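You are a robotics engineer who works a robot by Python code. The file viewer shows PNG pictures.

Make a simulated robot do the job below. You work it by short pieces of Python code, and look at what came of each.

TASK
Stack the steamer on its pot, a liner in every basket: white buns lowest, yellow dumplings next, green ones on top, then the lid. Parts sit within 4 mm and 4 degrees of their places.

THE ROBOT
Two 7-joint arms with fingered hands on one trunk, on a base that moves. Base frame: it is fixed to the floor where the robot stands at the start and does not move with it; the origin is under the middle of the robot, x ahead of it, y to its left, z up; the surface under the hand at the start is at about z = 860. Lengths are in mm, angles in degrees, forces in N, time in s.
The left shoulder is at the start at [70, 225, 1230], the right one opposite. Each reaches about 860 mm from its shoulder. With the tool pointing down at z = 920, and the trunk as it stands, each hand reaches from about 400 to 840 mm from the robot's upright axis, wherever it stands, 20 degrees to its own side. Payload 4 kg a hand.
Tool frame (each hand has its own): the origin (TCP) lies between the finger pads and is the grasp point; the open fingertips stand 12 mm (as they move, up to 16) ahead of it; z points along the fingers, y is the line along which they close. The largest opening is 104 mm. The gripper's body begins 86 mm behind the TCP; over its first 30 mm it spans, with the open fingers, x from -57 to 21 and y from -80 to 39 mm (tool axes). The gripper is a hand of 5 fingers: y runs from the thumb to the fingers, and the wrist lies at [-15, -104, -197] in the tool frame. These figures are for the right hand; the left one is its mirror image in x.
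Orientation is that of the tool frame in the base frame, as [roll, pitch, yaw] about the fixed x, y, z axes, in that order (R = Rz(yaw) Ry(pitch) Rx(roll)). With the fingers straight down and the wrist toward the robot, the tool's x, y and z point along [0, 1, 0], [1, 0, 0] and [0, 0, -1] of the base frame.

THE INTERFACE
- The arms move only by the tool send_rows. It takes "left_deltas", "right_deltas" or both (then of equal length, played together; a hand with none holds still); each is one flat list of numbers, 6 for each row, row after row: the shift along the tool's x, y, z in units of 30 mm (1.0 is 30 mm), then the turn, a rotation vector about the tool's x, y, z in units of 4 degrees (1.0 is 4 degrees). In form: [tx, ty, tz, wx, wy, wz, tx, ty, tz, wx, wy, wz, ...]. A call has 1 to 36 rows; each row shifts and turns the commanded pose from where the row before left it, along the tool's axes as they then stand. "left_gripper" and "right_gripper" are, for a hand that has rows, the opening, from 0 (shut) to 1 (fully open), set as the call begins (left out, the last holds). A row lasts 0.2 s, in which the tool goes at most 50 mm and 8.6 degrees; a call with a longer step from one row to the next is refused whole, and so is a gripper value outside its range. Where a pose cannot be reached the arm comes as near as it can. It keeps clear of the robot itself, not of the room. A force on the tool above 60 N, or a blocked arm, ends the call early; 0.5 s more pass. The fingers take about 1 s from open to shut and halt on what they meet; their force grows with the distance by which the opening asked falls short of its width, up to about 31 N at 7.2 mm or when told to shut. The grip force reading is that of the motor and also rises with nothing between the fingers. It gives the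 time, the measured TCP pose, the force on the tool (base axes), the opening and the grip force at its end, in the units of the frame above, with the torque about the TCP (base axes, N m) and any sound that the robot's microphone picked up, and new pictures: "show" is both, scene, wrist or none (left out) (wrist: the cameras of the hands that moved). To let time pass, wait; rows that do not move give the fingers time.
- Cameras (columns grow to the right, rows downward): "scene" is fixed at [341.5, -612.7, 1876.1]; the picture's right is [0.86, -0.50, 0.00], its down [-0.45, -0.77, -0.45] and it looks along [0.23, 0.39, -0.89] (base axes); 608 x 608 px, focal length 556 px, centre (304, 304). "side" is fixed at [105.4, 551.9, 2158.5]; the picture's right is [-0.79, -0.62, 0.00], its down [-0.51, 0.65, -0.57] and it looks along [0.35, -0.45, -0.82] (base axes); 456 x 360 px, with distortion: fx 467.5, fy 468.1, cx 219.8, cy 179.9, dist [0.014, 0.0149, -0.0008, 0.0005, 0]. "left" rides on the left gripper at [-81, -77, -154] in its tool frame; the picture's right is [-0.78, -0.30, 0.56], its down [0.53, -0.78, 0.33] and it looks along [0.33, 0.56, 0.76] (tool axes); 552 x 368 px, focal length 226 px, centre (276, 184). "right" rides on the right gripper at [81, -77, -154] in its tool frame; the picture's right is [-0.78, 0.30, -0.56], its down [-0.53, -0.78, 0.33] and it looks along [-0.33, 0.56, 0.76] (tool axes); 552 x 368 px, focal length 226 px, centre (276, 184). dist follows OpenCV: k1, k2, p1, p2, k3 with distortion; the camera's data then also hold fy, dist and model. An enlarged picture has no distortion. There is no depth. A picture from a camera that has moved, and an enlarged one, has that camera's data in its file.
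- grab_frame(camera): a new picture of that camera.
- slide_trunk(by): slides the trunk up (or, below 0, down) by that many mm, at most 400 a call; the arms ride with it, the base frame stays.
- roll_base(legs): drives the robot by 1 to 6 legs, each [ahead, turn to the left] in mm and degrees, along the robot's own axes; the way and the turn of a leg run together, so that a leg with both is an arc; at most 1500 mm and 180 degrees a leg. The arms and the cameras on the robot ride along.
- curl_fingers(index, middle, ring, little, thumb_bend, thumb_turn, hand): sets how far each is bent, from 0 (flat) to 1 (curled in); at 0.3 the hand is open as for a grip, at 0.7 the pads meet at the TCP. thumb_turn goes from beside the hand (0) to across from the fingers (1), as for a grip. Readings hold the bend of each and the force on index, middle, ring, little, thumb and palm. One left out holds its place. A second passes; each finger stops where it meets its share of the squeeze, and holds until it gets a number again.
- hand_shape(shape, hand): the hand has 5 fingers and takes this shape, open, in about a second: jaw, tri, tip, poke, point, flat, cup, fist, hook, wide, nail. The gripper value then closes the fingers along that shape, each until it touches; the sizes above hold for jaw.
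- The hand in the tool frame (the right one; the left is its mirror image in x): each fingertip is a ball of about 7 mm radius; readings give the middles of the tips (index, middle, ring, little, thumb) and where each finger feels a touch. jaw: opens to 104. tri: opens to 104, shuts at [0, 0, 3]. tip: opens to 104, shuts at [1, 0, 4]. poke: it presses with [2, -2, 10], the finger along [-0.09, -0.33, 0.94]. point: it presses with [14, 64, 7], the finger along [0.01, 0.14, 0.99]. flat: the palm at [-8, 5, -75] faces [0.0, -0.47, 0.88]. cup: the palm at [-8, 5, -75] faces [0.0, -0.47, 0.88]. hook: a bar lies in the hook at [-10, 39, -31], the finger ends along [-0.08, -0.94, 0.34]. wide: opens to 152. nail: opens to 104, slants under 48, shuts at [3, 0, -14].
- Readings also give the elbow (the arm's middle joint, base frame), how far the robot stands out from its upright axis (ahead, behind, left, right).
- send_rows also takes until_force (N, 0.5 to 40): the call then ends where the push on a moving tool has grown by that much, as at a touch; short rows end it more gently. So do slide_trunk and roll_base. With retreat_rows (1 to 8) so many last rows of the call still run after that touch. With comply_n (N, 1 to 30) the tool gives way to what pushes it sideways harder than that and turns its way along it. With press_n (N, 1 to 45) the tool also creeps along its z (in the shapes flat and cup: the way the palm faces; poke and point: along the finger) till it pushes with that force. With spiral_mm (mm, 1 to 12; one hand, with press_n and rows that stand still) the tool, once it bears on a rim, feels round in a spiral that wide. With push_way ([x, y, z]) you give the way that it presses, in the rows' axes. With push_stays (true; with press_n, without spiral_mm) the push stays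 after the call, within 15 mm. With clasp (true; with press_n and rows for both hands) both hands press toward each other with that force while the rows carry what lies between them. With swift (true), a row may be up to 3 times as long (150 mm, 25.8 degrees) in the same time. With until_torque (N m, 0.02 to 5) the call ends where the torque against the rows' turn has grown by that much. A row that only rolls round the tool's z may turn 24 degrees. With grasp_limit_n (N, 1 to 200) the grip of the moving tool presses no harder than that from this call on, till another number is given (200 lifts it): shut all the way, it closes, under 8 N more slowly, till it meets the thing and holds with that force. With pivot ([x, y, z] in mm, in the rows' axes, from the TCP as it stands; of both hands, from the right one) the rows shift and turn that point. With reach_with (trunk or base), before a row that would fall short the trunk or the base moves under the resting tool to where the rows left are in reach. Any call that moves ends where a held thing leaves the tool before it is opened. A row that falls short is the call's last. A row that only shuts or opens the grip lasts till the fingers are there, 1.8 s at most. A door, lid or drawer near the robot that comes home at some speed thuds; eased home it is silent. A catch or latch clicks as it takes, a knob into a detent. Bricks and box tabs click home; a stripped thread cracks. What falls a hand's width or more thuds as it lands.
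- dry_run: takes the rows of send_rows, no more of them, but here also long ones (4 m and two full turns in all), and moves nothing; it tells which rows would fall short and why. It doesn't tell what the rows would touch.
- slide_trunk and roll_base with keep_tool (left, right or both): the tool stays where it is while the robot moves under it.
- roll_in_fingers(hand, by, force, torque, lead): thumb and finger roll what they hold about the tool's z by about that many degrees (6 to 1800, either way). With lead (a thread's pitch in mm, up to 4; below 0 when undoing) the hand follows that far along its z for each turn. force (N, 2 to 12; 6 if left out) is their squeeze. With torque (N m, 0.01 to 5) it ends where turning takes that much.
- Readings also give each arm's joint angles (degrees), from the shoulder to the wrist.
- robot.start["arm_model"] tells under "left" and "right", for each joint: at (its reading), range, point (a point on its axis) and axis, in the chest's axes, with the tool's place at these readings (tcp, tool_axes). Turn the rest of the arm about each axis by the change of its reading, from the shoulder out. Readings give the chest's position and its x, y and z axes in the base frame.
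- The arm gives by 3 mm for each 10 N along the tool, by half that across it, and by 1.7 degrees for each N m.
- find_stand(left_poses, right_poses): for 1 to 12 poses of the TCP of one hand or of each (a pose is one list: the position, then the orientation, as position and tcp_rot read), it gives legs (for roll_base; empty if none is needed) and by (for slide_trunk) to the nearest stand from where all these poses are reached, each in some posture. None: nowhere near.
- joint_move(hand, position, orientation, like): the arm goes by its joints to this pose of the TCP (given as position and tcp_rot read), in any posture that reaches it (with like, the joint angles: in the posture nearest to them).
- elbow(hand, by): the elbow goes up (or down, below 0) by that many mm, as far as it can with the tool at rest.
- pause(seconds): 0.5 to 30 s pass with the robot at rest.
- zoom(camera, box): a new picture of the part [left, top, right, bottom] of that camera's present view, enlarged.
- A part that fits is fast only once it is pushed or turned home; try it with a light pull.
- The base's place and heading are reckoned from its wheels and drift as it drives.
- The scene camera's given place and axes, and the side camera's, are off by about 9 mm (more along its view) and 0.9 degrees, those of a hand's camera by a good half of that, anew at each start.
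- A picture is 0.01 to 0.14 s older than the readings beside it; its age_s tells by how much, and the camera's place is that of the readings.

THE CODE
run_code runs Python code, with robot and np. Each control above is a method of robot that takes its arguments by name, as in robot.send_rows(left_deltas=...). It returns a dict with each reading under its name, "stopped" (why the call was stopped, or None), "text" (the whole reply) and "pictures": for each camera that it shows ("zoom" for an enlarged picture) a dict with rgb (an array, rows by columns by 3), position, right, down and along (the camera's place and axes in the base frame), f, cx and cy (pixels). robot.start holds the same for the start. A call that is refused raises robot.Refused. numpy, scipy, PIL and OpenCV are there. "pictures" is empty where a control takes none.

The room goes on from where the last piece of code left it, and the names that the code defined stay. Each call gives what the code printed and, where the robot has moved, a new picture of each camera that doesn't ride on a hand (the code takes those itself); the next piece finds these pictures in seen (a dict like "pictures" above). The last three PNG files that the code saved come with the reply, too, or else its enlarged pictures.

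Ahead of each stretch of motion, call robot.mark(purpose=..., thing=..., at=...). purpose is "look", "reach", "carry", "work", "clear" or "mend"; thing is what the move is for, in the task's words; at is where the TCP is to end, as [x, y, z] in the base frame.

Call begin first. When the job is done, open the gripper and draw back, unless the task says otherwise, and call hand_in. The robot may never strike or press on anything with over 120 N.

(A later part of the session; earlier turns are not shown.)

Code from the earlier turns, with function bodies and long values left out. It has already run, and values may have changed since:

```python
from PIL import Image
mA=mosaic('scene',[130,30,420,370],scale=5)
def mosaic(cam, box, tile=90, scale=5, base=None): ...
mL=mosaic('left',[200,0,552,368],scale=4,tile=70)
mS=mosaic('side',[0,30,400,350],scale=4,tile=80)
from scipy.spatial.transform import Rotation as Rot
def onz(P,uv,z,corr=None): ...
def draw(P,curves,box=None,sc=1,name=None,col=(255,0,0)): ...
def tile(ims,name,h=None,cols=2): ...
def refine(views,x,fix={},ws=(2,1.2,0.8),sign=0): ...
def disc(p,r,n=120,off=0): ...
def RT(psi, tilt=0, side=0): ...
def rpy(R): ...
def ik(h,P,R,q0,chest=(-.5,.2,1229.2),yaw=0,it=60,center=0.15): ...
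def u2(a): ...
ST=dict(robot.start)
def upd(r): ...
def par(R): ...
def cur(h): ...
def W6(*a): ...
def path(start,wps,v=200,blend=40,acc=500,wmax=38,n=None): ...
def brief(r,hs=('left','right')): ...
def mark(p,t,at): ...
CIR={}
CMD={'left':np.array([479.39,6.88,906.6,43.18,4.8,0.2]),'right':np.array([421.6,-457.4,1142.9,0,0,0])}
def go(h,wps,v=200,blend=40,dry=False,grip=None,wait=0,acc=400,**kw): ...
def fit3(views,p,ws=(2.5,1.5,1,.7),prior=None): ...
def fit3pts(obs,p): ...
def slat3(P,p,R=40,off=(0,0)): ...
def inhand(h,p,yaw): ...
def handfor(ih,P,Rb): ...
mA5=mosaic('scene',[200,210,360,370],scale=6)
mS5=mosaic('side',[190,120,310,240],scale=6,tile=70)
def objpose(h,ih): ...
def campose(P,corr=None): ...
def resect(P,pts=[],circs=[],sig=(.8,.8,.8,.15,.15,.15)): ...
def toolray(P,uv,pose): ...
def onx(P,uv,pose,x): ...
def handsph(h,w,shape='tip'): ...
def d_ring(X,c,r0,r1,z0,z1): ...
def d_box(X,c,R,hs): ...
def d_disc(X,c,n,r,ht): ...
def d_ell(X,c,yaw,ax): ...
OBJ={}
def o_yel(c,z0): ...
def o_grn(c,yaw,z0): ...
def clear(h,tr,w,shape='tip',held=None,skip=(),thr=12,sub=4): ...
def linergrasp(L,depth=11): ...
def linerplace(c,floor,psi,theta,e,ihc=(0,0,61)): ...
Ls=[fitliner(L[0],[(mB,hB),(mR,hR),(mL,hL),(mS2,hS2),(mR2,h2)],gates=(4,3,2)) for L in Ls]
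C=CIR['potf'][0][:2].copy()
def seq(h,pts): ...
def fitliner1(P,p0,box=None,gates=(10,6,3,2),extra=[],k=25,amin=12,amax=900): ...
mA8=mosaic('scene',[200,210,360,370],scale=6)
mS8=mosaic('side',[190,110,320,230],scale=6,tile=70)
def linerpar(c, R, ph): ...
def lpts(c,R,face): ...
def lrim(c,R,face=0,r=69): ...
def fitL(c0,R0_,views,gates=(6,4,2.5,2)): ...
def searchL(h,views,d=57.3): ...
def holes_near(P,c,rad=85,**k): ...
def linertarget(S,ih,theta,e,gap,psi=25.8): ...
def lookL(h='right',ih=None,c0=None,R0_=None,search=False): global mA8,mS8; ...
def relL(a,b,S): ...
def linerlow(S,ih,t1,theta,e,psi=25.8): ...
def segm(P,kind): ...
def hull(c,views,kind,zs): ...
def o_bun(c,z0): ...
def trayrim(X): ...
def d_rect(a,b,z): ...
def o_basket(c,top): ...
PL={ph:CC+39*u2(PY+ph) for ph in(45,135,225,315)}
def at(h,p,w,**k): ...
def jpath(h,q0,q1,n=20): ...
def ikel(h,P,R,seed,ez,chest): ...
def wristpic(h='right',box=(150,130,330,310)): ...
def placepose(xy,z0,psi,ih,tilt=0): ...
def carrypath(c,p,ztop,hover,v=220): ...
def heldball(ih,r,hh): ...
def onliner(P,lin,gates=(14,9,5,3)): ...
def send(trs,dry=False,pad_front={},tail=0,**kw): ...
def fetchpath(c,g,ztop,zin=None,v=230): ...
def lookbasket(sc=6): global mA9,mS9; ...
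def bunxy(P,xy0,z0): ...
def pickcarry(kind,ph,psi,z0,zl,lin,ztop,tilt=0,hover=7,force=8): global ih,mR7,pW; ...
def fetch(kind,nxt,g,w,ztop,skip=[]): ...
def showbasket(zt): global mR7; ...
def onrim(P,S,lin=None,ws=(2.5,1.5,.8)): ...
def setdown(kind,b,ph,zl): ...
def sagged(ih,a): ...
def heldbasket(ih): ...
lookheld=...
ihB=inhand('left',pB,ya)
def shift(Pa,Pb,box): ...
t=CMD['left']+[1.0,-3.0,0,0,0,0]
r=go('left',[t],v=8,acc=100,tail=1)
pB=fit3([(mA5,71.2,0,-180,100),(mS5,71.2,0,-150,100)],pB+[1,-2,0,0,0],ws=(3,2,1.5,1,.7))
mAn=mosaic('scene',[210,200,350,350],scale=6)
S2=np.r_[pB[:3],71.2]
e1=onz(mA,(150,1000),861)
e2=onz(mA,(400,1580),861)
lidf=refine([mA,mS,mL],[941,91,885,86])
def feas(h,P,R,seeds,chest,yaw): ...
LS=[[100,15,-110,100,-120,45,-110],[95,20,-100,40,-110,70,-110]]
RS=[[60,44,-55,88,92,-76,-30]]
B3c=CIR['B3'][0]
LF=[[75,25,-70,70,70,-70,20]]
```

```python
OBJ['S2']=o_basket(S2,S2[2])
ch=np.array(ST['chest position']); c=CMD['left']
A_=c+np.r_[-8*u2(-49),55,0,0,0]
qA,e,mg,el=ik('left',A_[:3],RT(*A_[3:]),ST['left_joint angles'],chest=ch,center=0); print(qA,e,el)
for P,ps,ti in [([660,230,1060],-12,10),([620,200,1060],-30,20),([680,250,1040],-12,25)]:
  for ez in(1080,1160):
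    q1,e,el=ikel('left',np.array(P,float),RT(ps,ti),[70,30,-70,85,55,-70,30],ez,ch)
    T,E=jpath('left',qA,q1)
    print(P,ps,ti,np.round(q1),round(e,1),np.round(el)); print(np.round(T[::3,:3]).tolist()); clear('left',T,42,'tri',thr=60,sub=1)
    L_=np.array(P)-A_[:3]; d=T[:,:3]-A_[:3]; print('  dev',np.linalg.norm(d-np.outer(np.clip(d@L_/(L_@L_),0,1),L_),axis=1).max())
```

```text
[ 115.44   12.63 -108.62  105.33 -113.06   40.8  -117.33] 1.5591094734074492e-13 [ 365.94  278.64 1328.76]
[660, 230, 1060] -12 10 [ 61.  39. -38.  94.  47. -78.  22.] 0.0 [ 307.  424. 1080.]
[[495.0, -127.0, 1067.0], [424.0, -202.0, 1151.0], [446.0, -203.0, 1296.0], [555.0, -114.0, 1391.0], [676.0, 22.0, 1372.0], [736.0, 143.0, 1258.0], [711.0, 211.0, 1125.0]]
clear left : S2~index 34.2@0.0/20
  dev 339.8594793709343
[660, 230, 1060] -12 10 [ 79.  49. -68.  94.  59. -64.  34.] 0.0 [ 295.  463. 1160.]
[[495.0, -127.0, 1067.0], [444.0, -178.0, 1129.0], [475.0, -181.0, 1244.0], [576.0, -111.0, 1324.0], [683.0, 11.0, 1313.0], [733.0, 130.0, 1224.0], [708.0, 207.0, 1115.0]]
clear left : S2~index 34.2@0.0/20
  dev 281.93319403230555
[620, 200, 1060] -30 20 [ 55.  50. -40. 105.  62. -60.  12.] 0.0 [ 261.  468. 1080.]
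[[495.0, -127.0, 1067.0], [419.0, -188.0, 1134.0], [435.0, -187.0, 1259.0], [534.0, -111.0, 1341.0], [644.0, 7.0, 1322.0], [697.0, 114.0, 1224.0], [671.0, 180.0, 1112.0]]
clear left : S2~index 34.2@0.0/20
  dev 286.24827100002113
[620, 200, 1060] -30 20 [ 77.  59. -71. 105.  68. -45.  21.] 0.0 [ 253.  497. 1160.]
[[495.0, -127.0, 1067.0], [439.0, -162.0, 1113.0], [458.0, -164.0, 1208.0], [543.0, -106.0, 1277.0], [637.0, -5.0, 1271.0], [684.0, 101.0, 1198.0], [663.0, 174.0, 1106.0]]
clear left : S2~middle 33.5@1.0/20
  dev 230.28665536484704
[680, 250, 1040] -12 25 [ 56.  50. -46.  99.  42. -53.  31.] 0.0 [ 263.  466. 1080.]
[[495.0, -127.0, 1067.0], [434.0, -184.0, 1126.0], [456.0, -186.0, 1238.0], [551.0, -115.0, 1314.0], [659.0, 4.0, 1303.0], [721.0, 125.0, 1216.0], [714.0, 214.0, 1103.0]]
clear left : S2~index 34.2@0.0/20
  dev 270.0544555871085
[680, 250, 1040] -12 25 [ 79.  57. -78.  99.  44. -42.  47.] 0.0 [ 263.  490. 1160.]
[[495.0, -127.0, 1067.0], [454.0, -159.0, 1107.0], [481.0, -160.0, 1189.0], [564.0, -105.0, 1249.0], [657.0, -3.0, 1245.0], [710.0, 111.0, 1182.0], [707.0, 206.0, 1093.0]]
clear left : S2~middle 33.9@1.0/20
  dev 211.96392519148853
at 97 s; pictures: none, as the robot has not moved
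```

```python
res_=[]
for P in ([660,200,1100],[700,230,1100]):
 for ps in(-20,-35):
  for ti in(35,50):
   for ez in(1150,1200):
    q1,e,el=ikel('left',np.array(P,float),RT(ps,ti),[80,55,-75,95,55,-35,30],ez,ch)
    T,E=jpath('left',qA,q1); L_=np.array(P)-A_[:3]; d=T[:,:3]-A_[:3]
    dev=np.linalg.norm(d-np.outer(np.clip(d@L_/(L_@L_),0,1),L_),axis=1).max()
    print(P,ps,ti,ez,np.round(q1),round(e,1),'dev %.0f zmax %.0f zmin %.0f ymin %.0f'%(dev,T[:,2].max(),T[:,2].min(),T[:,1].min()))
```

```text
[660, 200, 1100] -20 35 1150 [ 75.  58. -69. 107.  40. -39.  46.] 0.0 dev 207 zmax 1278 zmin 1067 ymin -170
[660, 200, 1100] -20 35 1200 [ 92.  59. -91. 107.  36. -33.  59.] 0.0 dev 170 zmax 1240 zmin 1067 ymin -152
[660, 200, 1100] -20 50 1150 [ 74.  62. -79. 110.  -2. -28.  85.] 0.0 dev 139 zmax 1210 zmin 1067 ymin -155
[660, 200, 1100] -20 50 1200 [  93.   61. -103.  110.  -13.  -29.  105.] 0.0 dev 111 zmax 1180 zmin 1067 ymin -140
[660, 200, 1100] -35 35 1150 [ 74.  59. -67.  98.  78. -28.   5.] 0.0 dev 210 zmax 1279 zmin 1067 ymin -165
[660, 200, 1100] -35 35 1200 [ 92.  60. -91.  98.  82. -18.  10.] 0.0 dev 172 zmax 1241 zmin 1067 ymin -144
[660, 200, 1100] -35 50 1150 [ 73.  63. -77. 101.  44.  -4.  38.] 0.0 dev 127 zmax 1198 zmin 1067 ymin -142
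[660, 200, 1100] -35 50 1200 [  93.   63. -103.  101.  -67.   -7.  157.] 0.0 dev 91 zmax 1146 zmin 1067 ymin -130
[700, 230, 1100] -20 35 1150 [ 75.  55. -68.  96.  50. -33.  34.] 0.0 dev 215 zmax 1282 zmin 1067 ymin -169
[700, 230, 1100] -20 35 1200 [ 92.  57. -91.  96.  46. -26.  48.] 0.0 dev 175 zmax 1240 zmin 1067 ymin -150
[700, 230, 1100] -20 50 1150 [ 75.  60. -78. 100.   1. -19.  82.] 0.0 dev 139 zmax 1204 zmin 1067 ymin -152
[700, 230, 1100] -20 50 1200 [  93.   59. -102.  100.  -18.  -21.  110.] 0.0 dev 109 zmax 1171 zmin 1067 ymin -136
[700, 230, 1100] -35 35 1150 [ 75.  55. -67.  86.  94. -29. -13.] 0.0 dev 229 zmax 1293 zmin 1067 ymin -168
[700, 230, 1100] -35 35 1200 [ 92.  57. -91.  86. 108. -19. -18.] 0.0 dev 194 zmax 1257 zmin 1067 ymin -148
[700, 230, 1100] -35 50 1150 [ 75.  59. -77.  89. 148.  -7. -66.] 0.0 dev 194 zmax 1264 zmin 1065 ymin -151
[700, 230, 1100] -35 50 1200 [  93.   59. -103.   89.   52.    9.   39.] 0.0 dev 91 zmax 1157 zmin 1065 ymin -127
at 97 s; pictures: none, as the robot has not moved
```

```python
gL=linergrasp(Ls[1][0],depth=10)+np.r_[1.0*u2(-5.7),0,0,0,0]
tl_=path(CMD['left'],[A_],v=130,acc=350); tr_=path(CMD['right'],[gL+[0,0,12,0,0,0],gL],v=[80,40],blend=4,acc=250)
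clear('right',tr_,16,thr=10,skip=['table']); clear('left',tl_,40,'tri',thr=10)
mark('clear','second basket',A_)
r=send({'left':tl_,'right':tr_},pad_front={'left':2,'right':2},left_gripper=40/104,right_gripper=16/104)
Pw=np.array([660,200,1100.]); q1,e,el=ikel('left',Pw,RT(-20,42),[80,55,-75,95,55,-35,30],1180,np.array(ST['chest position']))
T,E=jpath('left',ST['left_joint angles'],q1); print(np.round(q1),np.round(T[::3,:3]).tolist()); clear('left',T,42,'tri',thr=40,sub=1)
```

```text
clear right : L1~thumb 5.1@5.0/5; L2~index 3.5@5.0/5
clear left : S2~thumb 7.3@0.0/4
t 100.3 stopped None
  left [ 495.2  -126.3  1067.8   -48.88   10.79    2.04] F [-0.1, 0.5, 0.5] T [0.02, 0.0, 0.02] w 40.6 gf 0.1 ff [0.1, 0.0, 0.0, 0.0, 0.1, 0.1]
     q [114.9, 12.9, -107.8, 105.7, -113.4, 41.7, -117.9] elb [369.9, 282.0, 1328.1] tips [[-8.9, 28.1, 3.8], [7.8, 26.3, 4.4], [24.8, -7.2, -55.6], [35.8, -8.0, -61.6], [0.0, -27.8, 2.6]]
  right [ 705.2  -458.3  1000.6    -5.89   -1.3     0.3 ] F [0.0, 0.2, 0.5] T [0.04, -0.04, -0.01] w 14.7 gf 0.0 ff [0.0, 0.0, 0.1, 0.1, 0.1, 0.0]
     q [79.7, 49.7, -67.8, 55.8, 70.2, -62.7, 10.9] elb [293.3, -464.3, 1162.6] tips [[0.1, 15.3, 3.7], [-9.2, -4.3, -47.1], [-25.1, -7.4, -55.0], [-36.1, -8.2, -61.1], [-0.6, -15.9, 3.4]]
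  > left joints allow a turn about the tool's z of: [20.0, -130.0]
  > right joints allow a turn about the tool's z of: [80.0, -40.0]
   err left [ 0.51  1.06  0.45 -0.27  0.02  0.4 ] 7 rows
   err right [ 1.53 -0.27  0.6  -0.16  0.12  0.3 ] 7 rows
[ 85.  61. -87. 109.  19. -30.  71.] [[493.0, -127.0, 1068.0], [455.0, -147.0, 1096.0], [469.0, -147.0, 1160.0], [528.0, -106.0, 1212.0], [599.0, -29.0, 1222.0], [649.0, 62.0, 1189.0], [665.0, 149.0, 1136.0]]
clear left : S2~middle 32.3@1.0/20
at 100 s; pictures: scene, side
```

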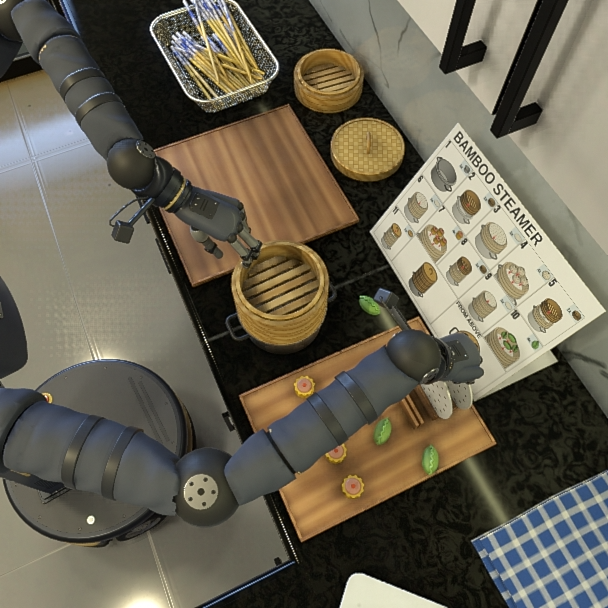

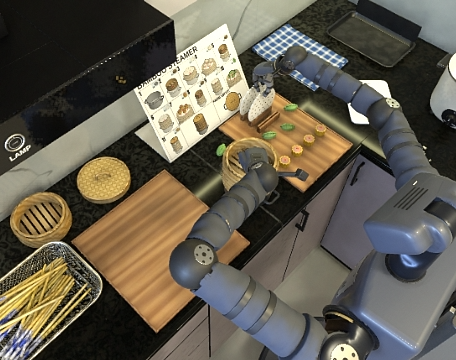

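```python
mark('clear','second basket',Pw)
r=upd(robot.joint_move(hand='left',position=Pw.tolist(),orientation=rpy(RT(-20,42)).tolist(),like=q1.tolist())); brief(r); CMD['left']=W6(Pw,-20,42); print(ST['chest position'])
mA9=mosaic('scene',[210,190,350,350],scale=6); mS9=mosaic('side',[205,110,295,215],scale=9,tile=70)
S2=refine([mA9,mS9],S2,ws=(1.5,1,.7))[0]; print(S2); OBJ['S2']=o_basket(S2,S2[2])
mR3=mosaic('right',[120,120,340,330],scale=4,tile=70)
L=fitliner1(mR3,Ls[1][0],gates=(9,6,3,2)); print(L,Ls[1][0]); c=cur('right'); print('liner top in hand',RT(*c[3:]).T@(L[0][:3]+[1.9,0,0]+57*disc(L[0],1)[3]-c[:3]))
Image.fromarray(mR3['rgb']).save('a1.png')
```

```text
t 104.5 stopped None
  left [ 660.7   200.4  1100.4   -19.91   42.1    -0.13] F [0.1, -0.6, 0.2] T [0.01, -0.03, 0.04] w 40.6 gf 0.0 ff [0.0, 0.1, 0.0, 0.1, 0.1, 0.0]
     q [80.8, 60.9, -81.8, 109.3, 20.6, -30.5, 67.7] elb [247.7, 505.7, 1170.5] tips [[-8.9, 28.1, 3.8], [7.8, 26.3, 4.4], [24.8, -7.2, -55.6], [35.8, -8.0, -61.6], [0.0, -27.8, 2.6]]
  right [ 704.8  -457.8  1000.4    -5.89   -1.3     0.3 ] F [0.2, 0.5, -0.3] T [-0.02, -0.01, 0.01] w 14.7 gf 0.0 ff [0.0, 0.0, 0.1, 0.0, 0.0, 0.0]
     q [79.7, 49.7, -67.7, 55.9, 70.1, -62.8, 11.0] elb [288.8, -465.0, 1160.3] tips [[0.1, 15.3, 3.7], [-9.2, -4.3, -47.1], [-25.1, -7.4, -55.0], [-36.1, -8.2, -61.1], [-0.6, -15.9, 3.4]]
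[-1.1, -0.5, 1193.9]
[ 551.77 -186.45 1030.83   71.24]
(array([ 698.21, -459.7 ,  937.91,   -5.75,   -0.09,  121.12,   18.12]), [22], np.float64(0.10147671791945288)) [ 699.66 -457.62  938.06   -5.73    1.42  120.08   18.14]
liner top in hand [-2.4  -4.43  5.58]
at 105 s; pictures: scene, side, a1.png
```

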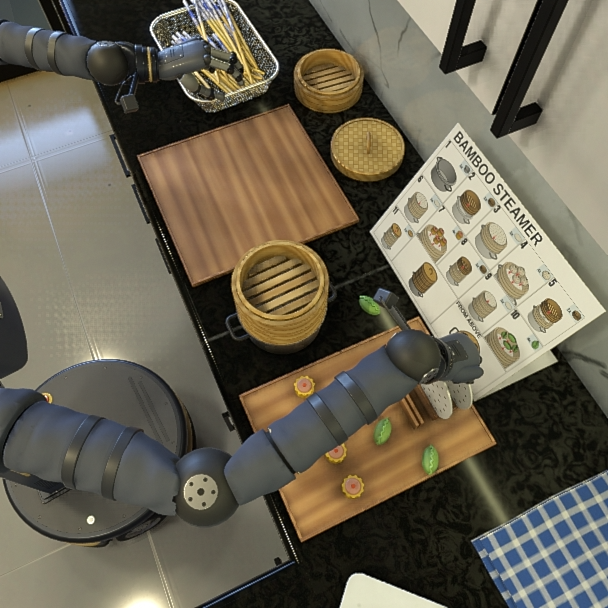

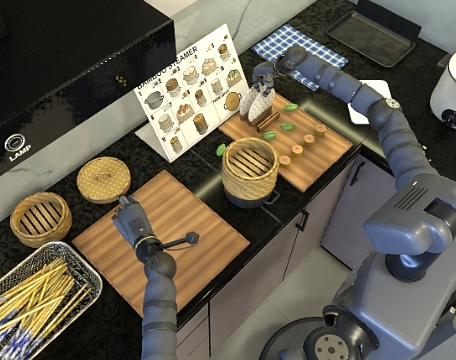

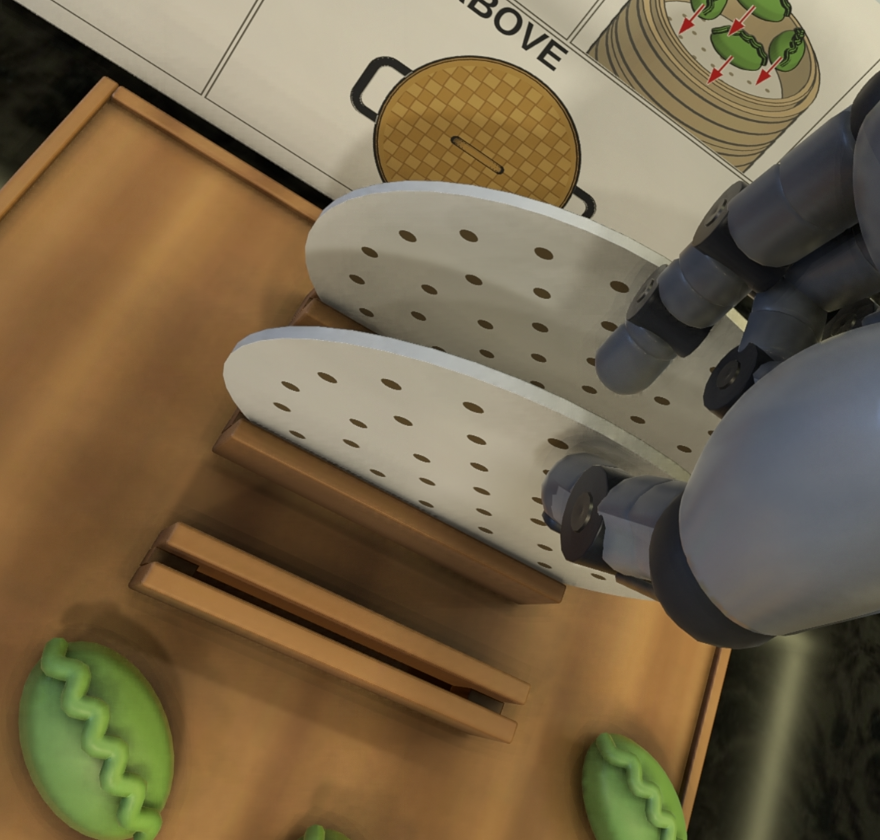

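```python
t=CMD['right']+np.r_[-2.5*u2(-5.7)-1.8*u2(84.3),-0.8,0,1.2,0]
mark('reach','second liner',t)
r=send({'right':np.array([CMD['right'],t])},tail=3,right_gripper=0,grasp_limit_n=15); print(r.get('right_touch'))
mR3=mosaic('right',[120,120,340,330],scale=4,tile=70)
L=fitliner1(mR3,L[0],gates=(9,6,3,2)); print(L); c=cur('right'); print('liner centre in hand',RT(*c[3:]).T@(L[0][:3]+[1.9,0,0]-c[:3]))
OBJ.pop('L1',None)
def o_basket(c,top): return lambda X:np.minimum.reduce([d_ring(X,c,71,78,top-39,top),d_ring(X,c,71,86,top-54,top-8),d_ring(X,c,0,86,top-54,top-40.5)])
OBJ['S2']=o_basket(S2,S2[2])
def linertarget(S,ih,theta,e,gap,psi=25.8):
    cen=np.r_[S[:2]+e*u2(psi),S[2]-40.5+69*np.sin(np.radians(theta))+1.9*np.cos(np.radians(theta))+gap]
    return handfor(ih,cen,RT(psi,90-theta))
def linerlow(S,ih,t1,theta,e,psi=25.8):
    d=np.linalg.norm(ih[0]-[0,0,2.5]); tt=np.radians(theta)
    piv=np.r_[S[:2]+(e-d*np.cos(tt))*u2(psi),S[2]-40.5+(69+d)*np.sin(tt)+1.9*np.cos(tt)]
    return np.r_[piv-RT(*t1[3:])@[0,0,2.5],t1[3:]]
Rg=Rot.from_rotvec(np.radians([9.5,0,-4])).as_matrix(); ihL=(np.array([0,0,2.5])+Rg@[0,0,59],Rg)
heldL=np.c_[lrim(ihL[0],ihL[1]),np.full(48,1.9)]
for psi in(25.8,85.8):
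    hv=linertarget(S2,ihL,41,4,52,psi); t1=linertarget(S2,ihL,41,7.5,1,psi); t2=linerlow(S2,ihL,t1,30.5,7,psi); c=CMD['right']
    tr=path(c,[c+[0,0,55,0,0,0],np.r_[610,-400,1150,hv[3]*.3,18,0],hv+[0,0,25,0,0,0],hv],v=[90,200,200,100],blend=[15,60,22,0],acc=350)
    print(psi,hv); clear('right',tr,3,held=heldL,thr=25,skip=['table'])
    send({'right':np.vstack([tr,t1,t2,t2+np.r_[-36*u2(psi),3,0,0,0],W6(500,-330,1050,41,10),W6(512,-339,886,41),W6(525,-157,1075,41),W6(525,-157,1010,41)])},dry=True)
```

```text
t 105.8 stopped None
  right [ 701.3 -458.4  999.7   -6.    -0.2    0.2] F [0.1, -0.1, 0.1] T [-0.03, -0.01, -0.02] w 0.0 gf 15.4 ff [13.5, 0.0, 0.0, 0.0, 13.4, 0.0]
     q [78.7, 51.3, -67.5, 58.4, 69.8, -61.6, 12.1] elb [288.3, -472.3, 1161.9] tips [[3.5, 4.5, 4.1], [-9.2, -4.6, -51.5], [-25.0, -6.9, -57.8], [-35.9, -8.0, -63.9], [1.1, -7.3, 3.5]]
  > right joints allow a turn about the tool's z of: [90.0, -40.0]
   err right [ 0.29  1.17  0.5  -0.27  0.02  0.2 ] 4 rows
[[3.2, 1.3, 3.3], None, None, None, [1.4, -1.9, 3.4]]
(array([ 699.96, -457.92,  937.57,   -4.95,    0.88,  120.88,   18.12]), [27], np.float64(0.28365326483013026))
liner centre in hand [ 0.32  0.72 62.13]
25.8 [ 513.36 -205.01 1129.04   18.21   58.29    6.14]
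clear right : rack0~held 7.0@0.0/15; rack1~held 2.9@0.0/15; L2~index 10.0@0.0/15; S2~held 13.5@10.8/15
22 rows: every row is in reach
85.8 [ 548.63 -229.   1129.04   78.21   58.29    6.14]
clear right : rack0~held 7.0@0.0/20; rack1~held 2.9@0.0/20; L2~index 10.0@0.0/20; S2~held 8.1@13.8/20
27 rows: every row is in reach
at 106 s; pictures: scene, side, 1009_zoom.png, 1010_zoom.png, 1011_zoom.png
```

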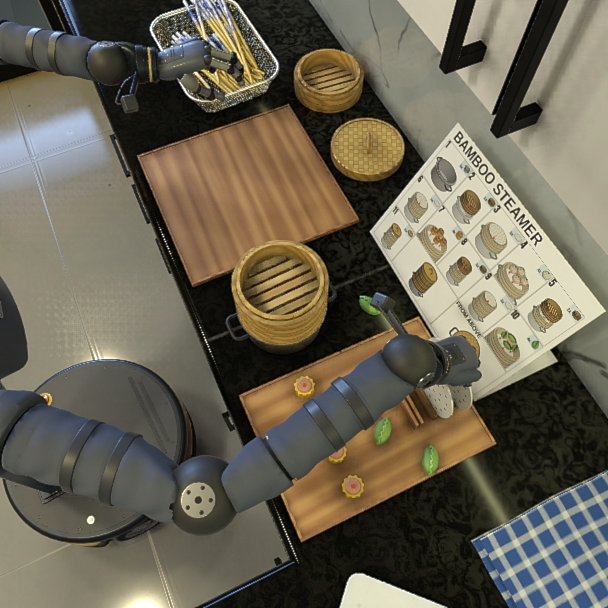

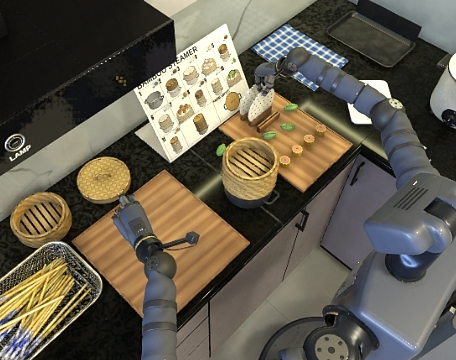

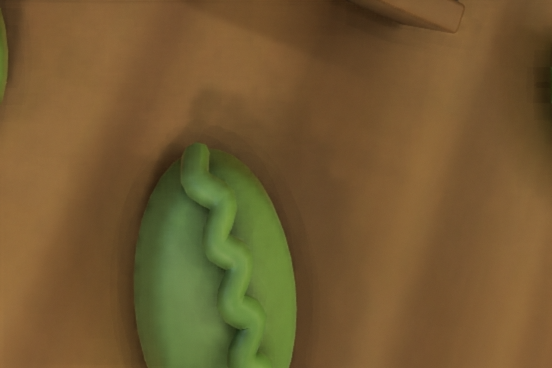

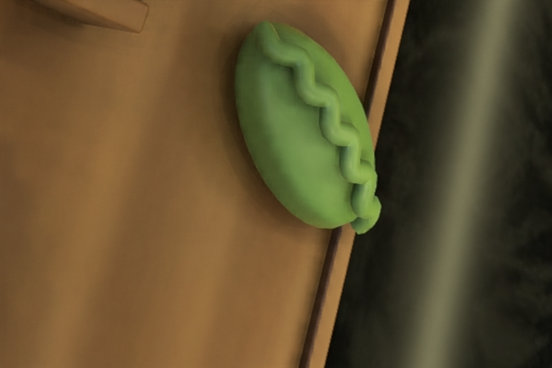

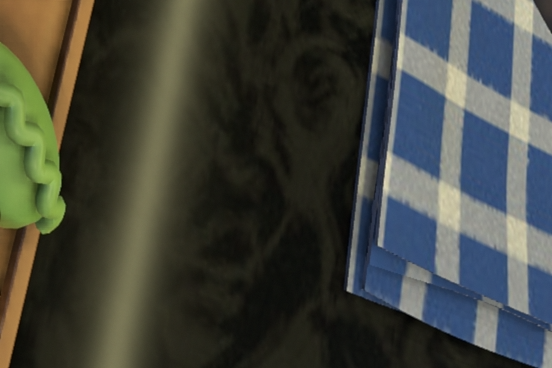

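```python
psi=25.8; ihL=(np.array([0,0,3.])+Rg@[0,0,59],Rg)
hv=linertarget(S2,ihL,41,4,54,psi); c=CMD['right']
tr=path(c,[c+[0,0,55,0,0,0],np.r_[615,-400,1165,hv[3]*.3,20,0],hv+[0,0,32,0,0,0],hv],v=[90,200,200,90],blend=[15,60,22,0],acc=350)
clear('right',tr,3,held=heldL,thr=25,skip=['table'])
mark('carry','second liner',linerlow(S2,ihL,hv,30.5,7))
r=send({'right':tr},tail=1); print(r.get('right_touch'))
def lookL(h='right',ih=None,c0=None,R0_=None,search=False):
    global mA8,mS8
    mA8=mosaic('scene',[200,180,360,350],scale=6); mS8=mosaic('side',[190,95,320,220],scale=6,tile=70)
    if c0 is None: c=cur(h);Rh=RT(*c[3:]); c0=c[:3]+Rh@ih[0];R0_=Rh@ih[1]
    V=[(mA8,holes_near(mA8,c0,k=17,amin=8,amax=200)),(mS8,holes_near(mS8,c0,k=15,amin=8,amax=200))]
    if search:
        c0,R0_=searchL(h,V,62); c0,R0_=fitL(c0,R0_,V[1:],gates=(8,6,4,3))
    a,b=fitL(c0,R0_,V,gates=(10,8,6,4,3,2))
    tile([draw(mA8,[lpts(a,b,1),lrim(a,b,1)],[100,200,900,900]),draw(mS8,[lpts(a,b,1),lrim(a,b,1)],[100,50,650,600],sc=1.27)],'a2.png')
    return a,b
def relL(a,b,S):
    p=par(b); d=a[:2]-S[:2]; rim=lrim(a,b,-1); rr=np.hypot(*(np.vstack([rim,lrim(a,b,1)])[:,:2]-S[:2]).T)
    print('liner',a,'dip dir %.1f theta %.1f side %.1f'%(p[0],90-p[1],p[2]),'e %.1f lat %.1f'%(d@u2(p[0]),d@u2(p[0]+90)),'low edge over floor %.1f'%(rim[:,2].min()-S[2]+40.5),'max r %.1f'%rr.max())
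c_,R_=lookL(ih=ihL,search=True); relL(c_,R_,S2)
```

```text
clear right : rack0~held 7.0@0.0/15; rack1~held 2.9@0.0/15; L2~index 10.0@0.0/15; S2~held 19.7@15.0/15
t 109.2 stopped None
  right [ 513.7  -204.9  1129.8    17.09   58.31    7.06] F [-0.6, 0.4, -0.2] T [-0.02, 0.05, -0.05] w 0.0 gf 14.9 ff [14.9, 0.0, 0.1, 0.1, 15.2, 0.0]
     q [46.0, 82.1, -56.7, 138.7, -25.8, -33.4, 107.2] elb [122.3, -547.4, 1159.9] tips [[3.5, 4.5, 4.1], [-8.9, -2.3, -56.9], [-25.2, -4.6, -65.3], [-37.3, -5.4, -70.8], [-0.7, -6.8, 1.5]]
  > right joints allow a turn about the tool's z of: [20.0, -30.0]
   err right [ 0.73  0.29 -1.5  -1.12  0.02  0.92] 16 rows
[[2.4, 1.4, 3.2], None, None, None, [1.5, -2.7, 3.1]]
(np.float64(298.77541471053723), np.float64(12.0), 3, np.float64(-16.0))
fitL [37] rms 0.30
fitL [33, 36] rms 0.19
liner [ 553.45 -184.66 1088.61] dip dir 41.9 theta 44.6 side -11.3 e 2.4 lat 0.2 low edge over floor 48.5 max r 69.4
at 109 s; pictures: scene, side, a2.png
```

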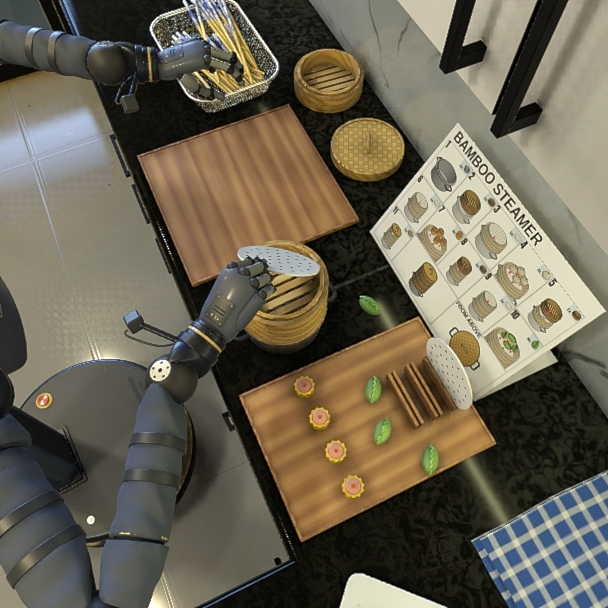

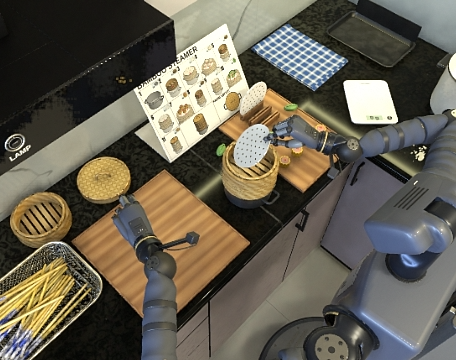

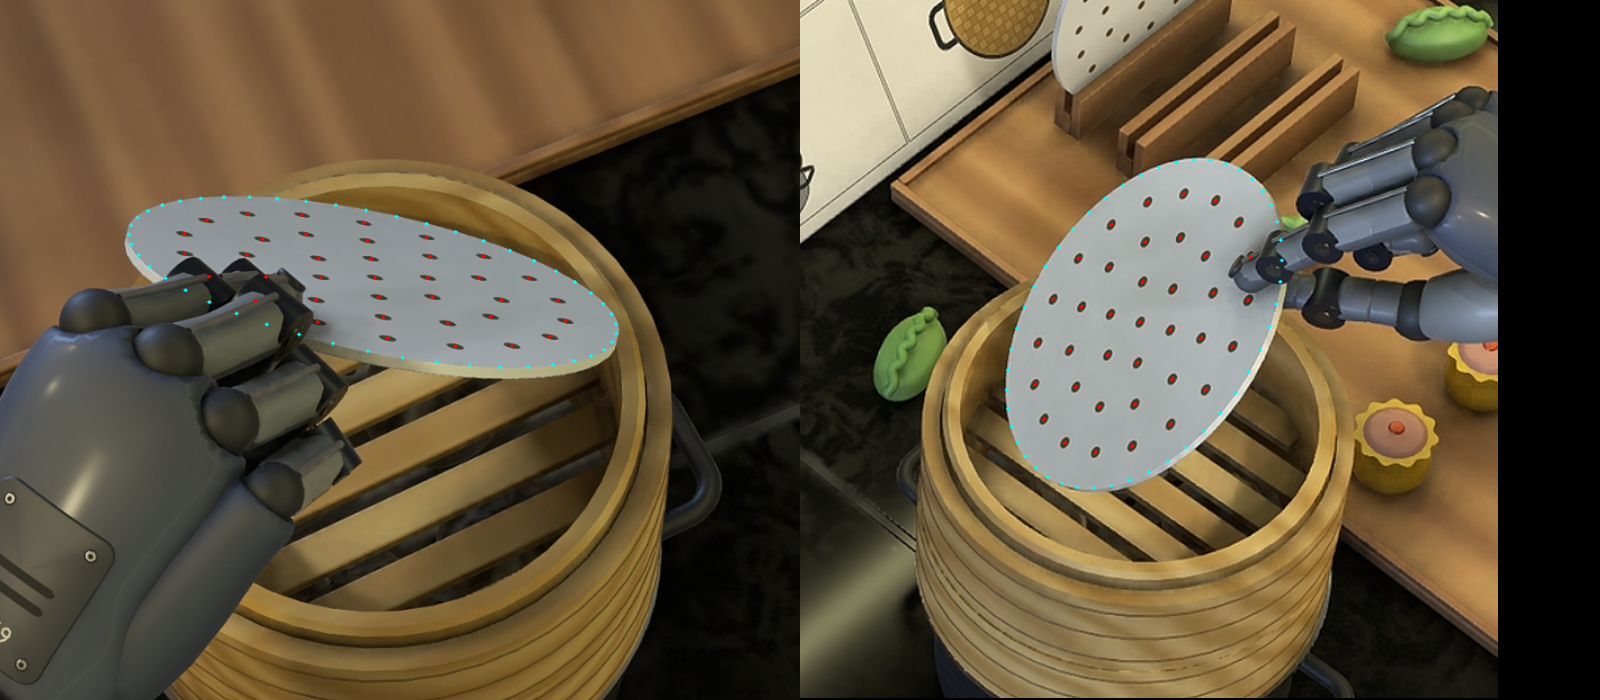

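```python
c=cur('right');Rh=RT(*c[3:]); ihL=(Rh.T@(c_-c[:3]),Rh.T@R_); print(ihL[0],np.degrees(Rot.from_matrix(ihL[1]).as_rotvec()))
def linerpose(S,theta,e,gap,side,yaw=25.8):
    dip=yaw-side; return np.r_[S[:2]+e*u2(dip),S[2]-40.5+69*np.sin(np.radians(theta))+1.9*np.cos(np.radians(theta))+gap],RT(dip,90-theta,side)
def lowhand(S,ih,t1,theta,e,side):
    pv=np.array([1,0,3.]); q=ih[1].T@(pv-ih[0]); cen,R=linerpose(S,theta,e,0,side); return np.r_[cen+R@q-RT(*t1[3:])@pv,t1[3:]]
t0=handfor(ihL,*linerpose(S2,43.5,5,8,-4)); t1=handfor(ihL,*linerpose(S2,43.5,7.5,1,-4)); t2=lowhand(S2,ihL,t1,30.5,6.7,0); print(t0,t1,t2,CMD['right'])
tr=path(CMD['right'],[t0+[0,0,18,0,0,0],t0],v=[70,45],blend=8,acc=200)
heldL=np.c_[lrim(ihL[0],ihL[1]),np.full(48,1.9)]
clear('right',tr,3,held=heldL,thr=20,skip=['S1','pot']); clear('right',np.array([t2,t2+np.r_[-35*u2(25.8),4,0,0,0]]),13,thr=25)
d=send({'right':np.vstack([tr,t1,t2,t2+np.r_[-36*u2(24),3,0,0,0]])},dry=True)
if 'every row' in d['text']:
    r=send({'right':tr},tail=1); c_,R_=lookL(ih=ihL); relL(c_,R_,S2)
```

```text
[  0.36 -11.96  59.52] [ 12.05   1.35 -15.72]
[ 515.54 -202.84 1088.24    2.3    57.03   16.48] [ 517.71 -201.6  1081.24    2.3    57.03   16.48] [ 510.71 -206.79 1057.68    2.3    57.03   16.48] [ 512.97 -205.19 1131.3    18.21   58.29    6.14]
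clear right : S2~held 0.6@7.0/7
clear right : S2~thumb 7.3@0.0/1
10 rows: every row is in reach
t 111.0 stopped None
  right [ 516.6  -203.   1087.6     2.34   57.13   16.37] F [0.0, -0.6, 0.3] T [0.01, 0.03, 0.02] w 0.0 gf 15.0 ff [15.7, 0.1, 0.0, 0.1, 15.9, 0.0]
     q [42.3, 76.5, -62.3, 139.1, -32.6, -46.5, 110.2] elb [139.0, -541.1, 1133.3] tips [[3.5, 4.5, 4.1], [-8.9, -2.3, -56.9], [-25.2, -4.6, -65.3], [-37.3, -5.4, -70.8], [2.3, -7.3, 2.0]]
  > right joints allow a turn about the tool's z of: [100.0, -40.0]
   err right [ 1.06 -0.16 -0.64  0.04  0.1  -0.11] 8 rows
fitL [35, 36] rms 0.18
liner [ 555.46 -184.14 1046.78] dip dir 20.3 theta 44.6 side 2.9 e 4.3 lat 0.9 low edge over floor 6.6 max r 70.3
at 111 s; pictures: scene, side, a2.png
```

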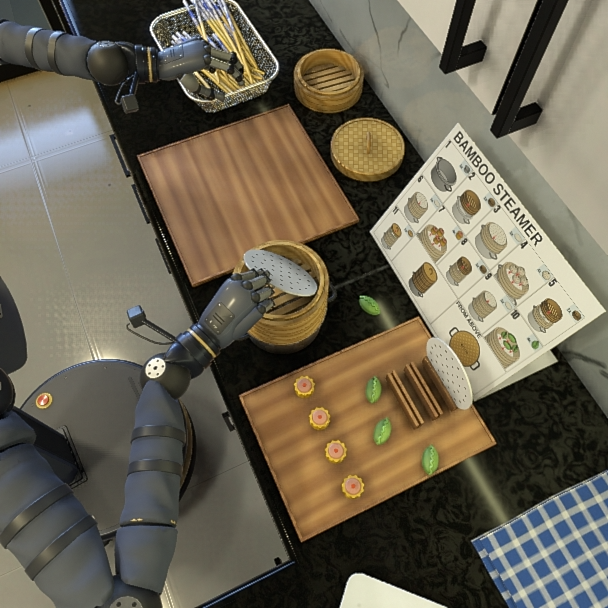

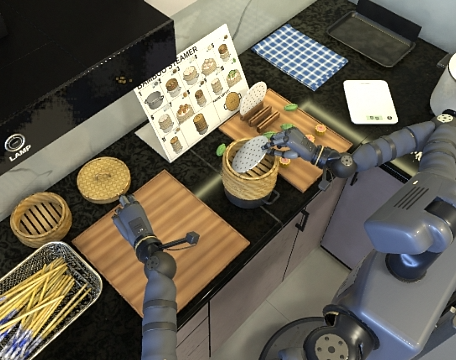

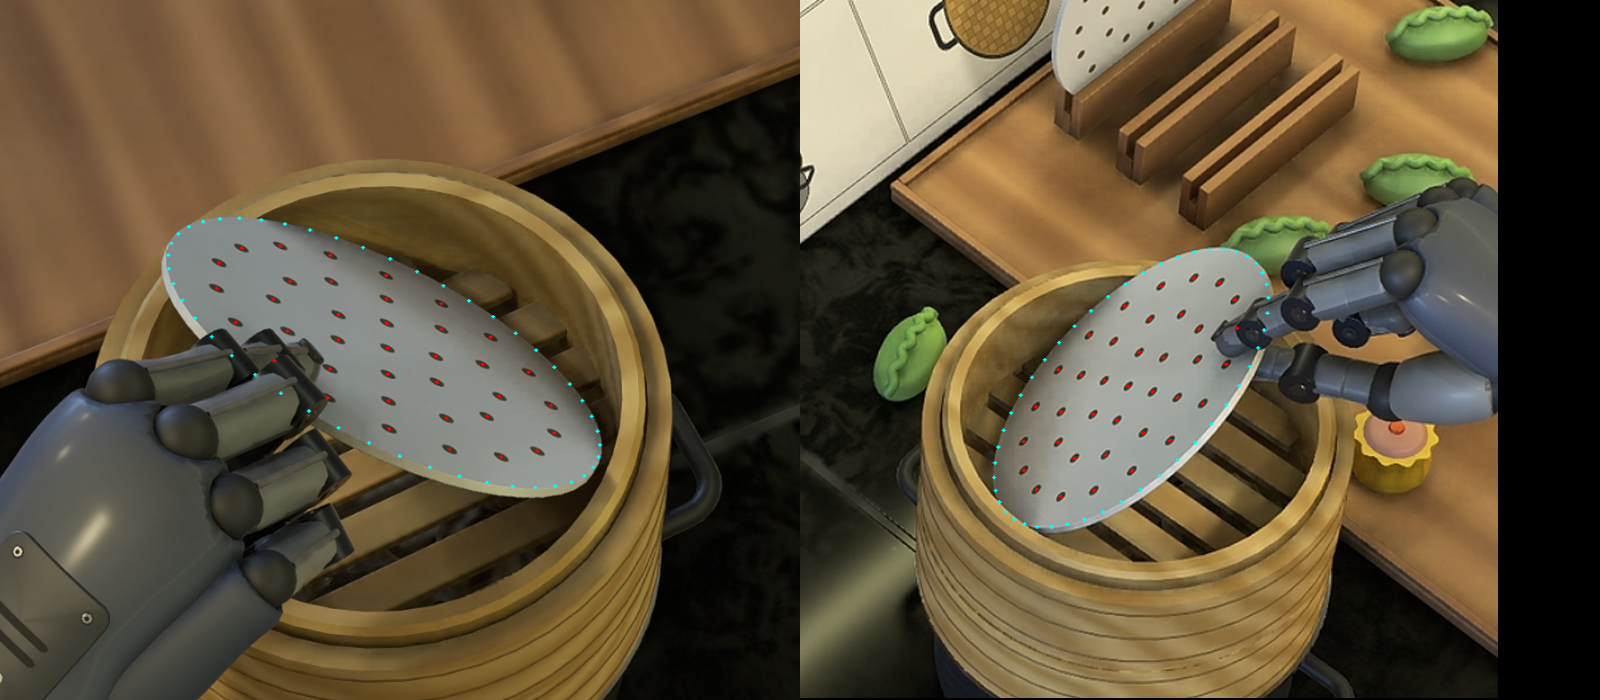

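```python
import inspect
print(CMD, cur('right'))
```

```text
{'left': array([ 660.,  200., 1100.,  -20.,   42.,    0.]), 'right': array([ 515.54, -202.84, 1088.24,    2.3 ,   57.03,   16.48])} [ 516.6  -203.   1087.6     2.34   57.13   16.37]
at 111 s; pictures: none, as the robot has not moved
```

```python
c=cur('right');Rh=RT(*c[3:]); ihL=(Rh.T@(c_-c[:3]),Rh.T@R_)
relL(c_,R_,S2)
for side in (0,2):
    t1=handfor(ihL,*linerpose(S2,44,7.5,1,side)); t2=lowhand(S2,ihL,t1,30.5,6.7,0); print(t1,t2)
print(OBJ.keys())
```

```text
liner [ 555.46 -184.14 1046.78] dip dir 20.3 theta 44.6 side 2.9 e 4.3 lat 0.9 low edge over floor 6.6 max r 70.3
[ 519.85 -203.21 1081.07    8.49   58.34   13.12] [ 511.94 -207.03 1056.81    8.49   58.34   13.12]
[ 520.17 -203.96 1081.01    5.8    57.92   15.63] [ 511.94 -207.04 1056.79    5.8    57.92   15.63]
dict_keys(['table', 'pot', 'S1', 'B3', 'lid', 'rack0', 'rack1', 'L2', 'rack2', 'Y1', 'Y2', 'Y3', 'Y4', 'G0', 'G1', 'G2', 'G3', 'sheet', 'wall', 'chop', 'cab', 'trayrim', 'p135', 'p315', 'p225', 'p45', 'S2'])
at 111 s; pictures: none, as the robot has not moved
```

```python
t1=handfor(ihL,*linerpose(S2,44,7.5,1,1.5)); t2=lowhand(S2,ihL,t1,30.5,6.7,0); print(t1,t2)
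tr=path(CMD['right'],[t1,t2],v=[25,22],blend=4,acc=100)
clear('right',tr,4,thr=5)
d=send({'right':tr},dry=True)
if 'every row' in d['text']:
    mark('carry','liner',t2)
    r=send({'right':tr},tail=2,until_force=3); print(r.get('right_mean force'))
    cen,R=linerpose(S2,30,7.5,0,0)
    c_,R_=lookL(c0=cen,R0_=R); relL(c_,R_,S2)
```

```text
[ 520.09 -203.77 1081.03    6.47   58.03   15.01] [ 511.94 -207.04 1056.79    6.47   58.03   15.01]
clear right : ok
11 rows: every row is in reach
t 113.7 stopped None
  right [ 511.5  -206.5  1056.8     5.7    58.13   15.67] F [-0.5, -1.3, -0.5] T [-0.04, -0.06, -0.03] w 0.0 gf 15.5 ff [15.3, 0.1, 0.1, 0.0, 15.1, 0.1]
     q [40.8, 77.8, -67.4, 135.9, -46.3, -43.5, 120.8] elb [134.1, -543.5, 1131.6] tips [[3.0, 4.2, 3.3], [-8.9, -2.3, -56.9], [-25.2, -4.6, -65.3], [-37.3, -5.4, -70.8], [2.3, -7.3, 2.0]]
  > right joints allow a turn about the tool's z of: [110.0, -40.0]
   err right [-0.44  0.54  0.01 -0.77  0.11  0.67] 13 rows
[-0.71, -0.61, 1.02]
fitL [35, 35] rms 0.13
liner [ 559.43 -184.12 1026.75] dip dir 14.9 theta 30.3 side 7.5 e 8.0 lat 0.3 low edge over floor 0.0 max r 71.5
at 114 s; pictures: scene, side, a2.png
```

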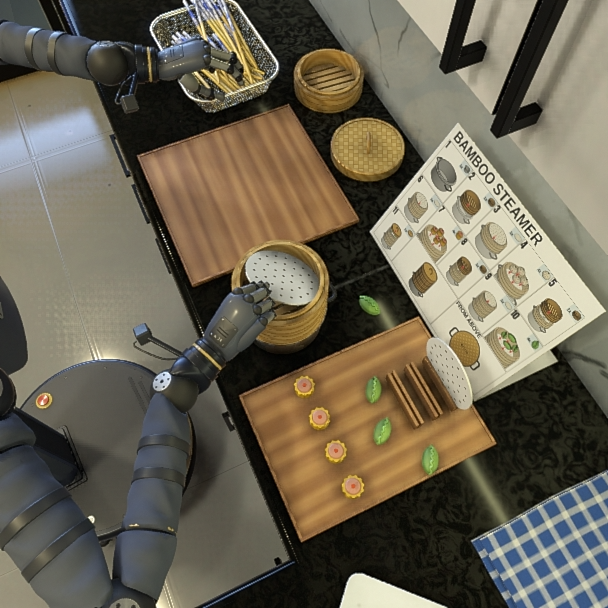

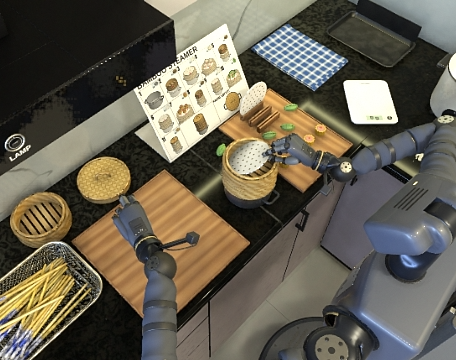

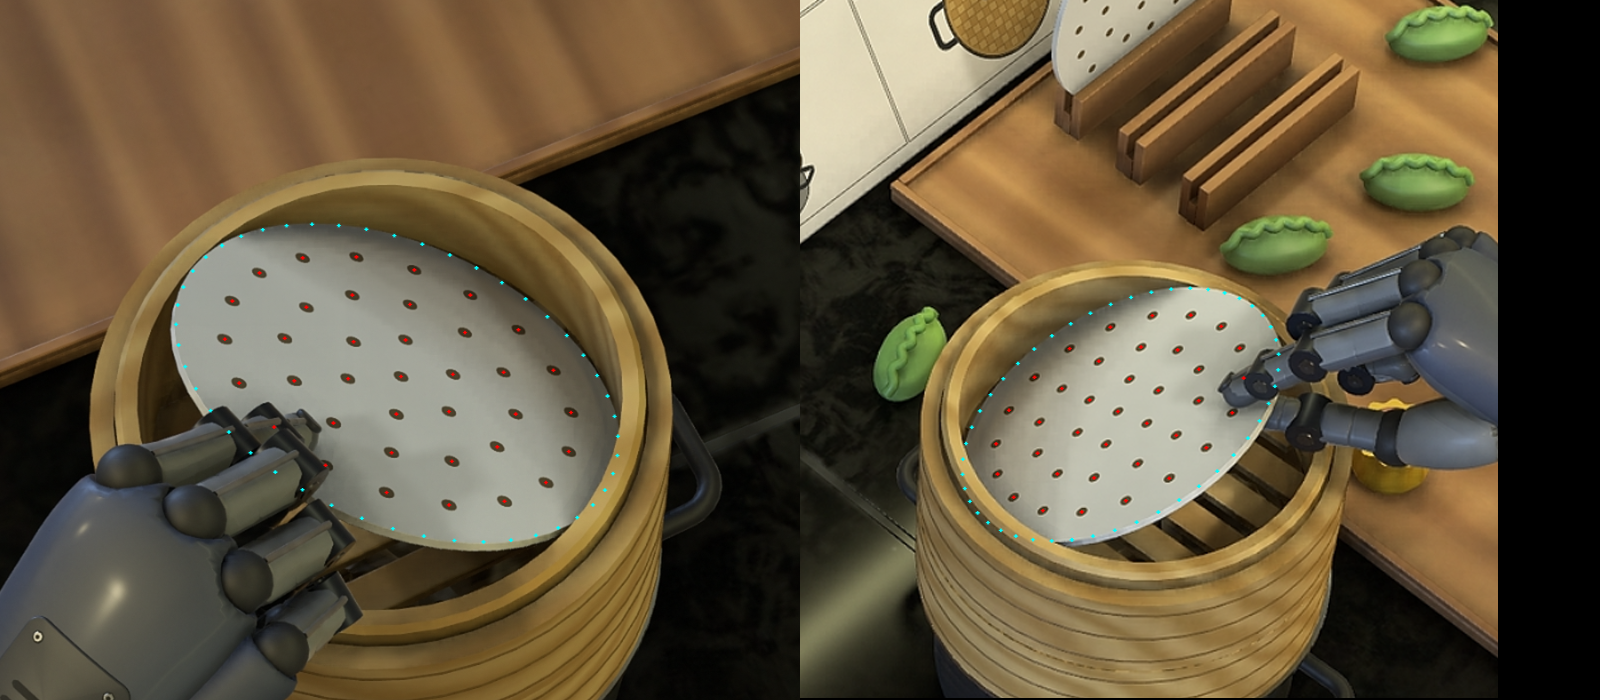

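```python
a=np.radians(4.0); Rz=np.array([[np.cos(a),-np.sin(a)],[np.sin(a),np.cos(a)]])
t3=CMD['right'].copy(); t3[:2]=S2[:2]+Rz@(t3[:2]-S2[:2]); t3[3]+=4.0; t3[:2]-=0.5*u2(19); print(t3)
mark('carry','liner',t3)
r=go('right',[t3],v=22,acc=100,tail=1,until_force=3)
cen,R=linerpose(S2,30,7.5,0,7)
c_,R_=lookL(c0=cen,R0_=R); relL(c_,R_,S2)
```

```text
[ 513.   -209.93 1056.79   10.47   58.03   15.01]
Traceback (most recent call last):
  File "code85", line 4, in <module>
    r=go('right',[t3],v=22,acc=100,tail=1,until_force=3)
  File "code24", line 16, in go
    tr=path(CMD[h],wps,v,blend,acc)
  File "code19", line 29, in path
    Rs=Rot.from_matrix(np.array([RT(*d[3:]) for d in D]))
                                 ~~^^^^^^^^
  File "code17", line 7, in RT
    return Rz(psi)@Rot.from_euler('y',-tilt,degrees=True).as_matrix()@R0@Rot.from_euler('y',side,degrees=True).as_matrix()
           ~~^^^^^
TypeError: 'numpy.ndarray' object is not callable
at 114 s; pictures: none, as the robot has not moved
```

```python
def Rz(psi): return Rot.from_euler('z',psi,degrees=True).as_matrix()
print(par(RT(10,50,15)), t3)
r=go('right',[t3],v=22,acc=100,tail=1,until_force=3)
cen,R=linerpose(S2,30,7.5,0,7)
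c_,R_=lookL(c0=cen,R0_=R); relL(c_,R_,S2)
```

```text
[10. 50. 15.] [ 513.   -209.93 1056.79   10.47   58.03   15.01]
t 115.3 stopped None
  right [ 512.4  -210.4  1058.3     9.6    58.45   15.62] F [-0.8, -0.7, 0.3] T [-0.01, -0.01, 0.0] w 0.0 gf 15.2 ff [14.9, 0.0, 0.0, 0.1, 14.9, 0.0]
     q [40.2, 79.9, -66.2, 133.8, -52.2, -37.5, 128.4] elb [126.2, -547.6, 1142.3] tips [[3.0, 4.2, 3.3], [-8.9, -2.3, -56.9], [-25.2, -4.6, -65.3], [-37.3, -5.4, -70.8], [2.3, -7.3, 2.0]]
  > right joints allow a turn about the tool's z of: [120.0, -30.0]
   err right [-0.6  -0.47  1.51 -0.87  0.42  0.61] 7 rows
fitL [35, 35] rms 0.13
liner [ 558.54 -184.51 1027.21] dip dir 16.1 theta 30.6 side 9.3 e 7.0 lat -0.0 low edge over floor 0.1 max r 70.8
at 115 s; pictures: scene, side, a2.png
```

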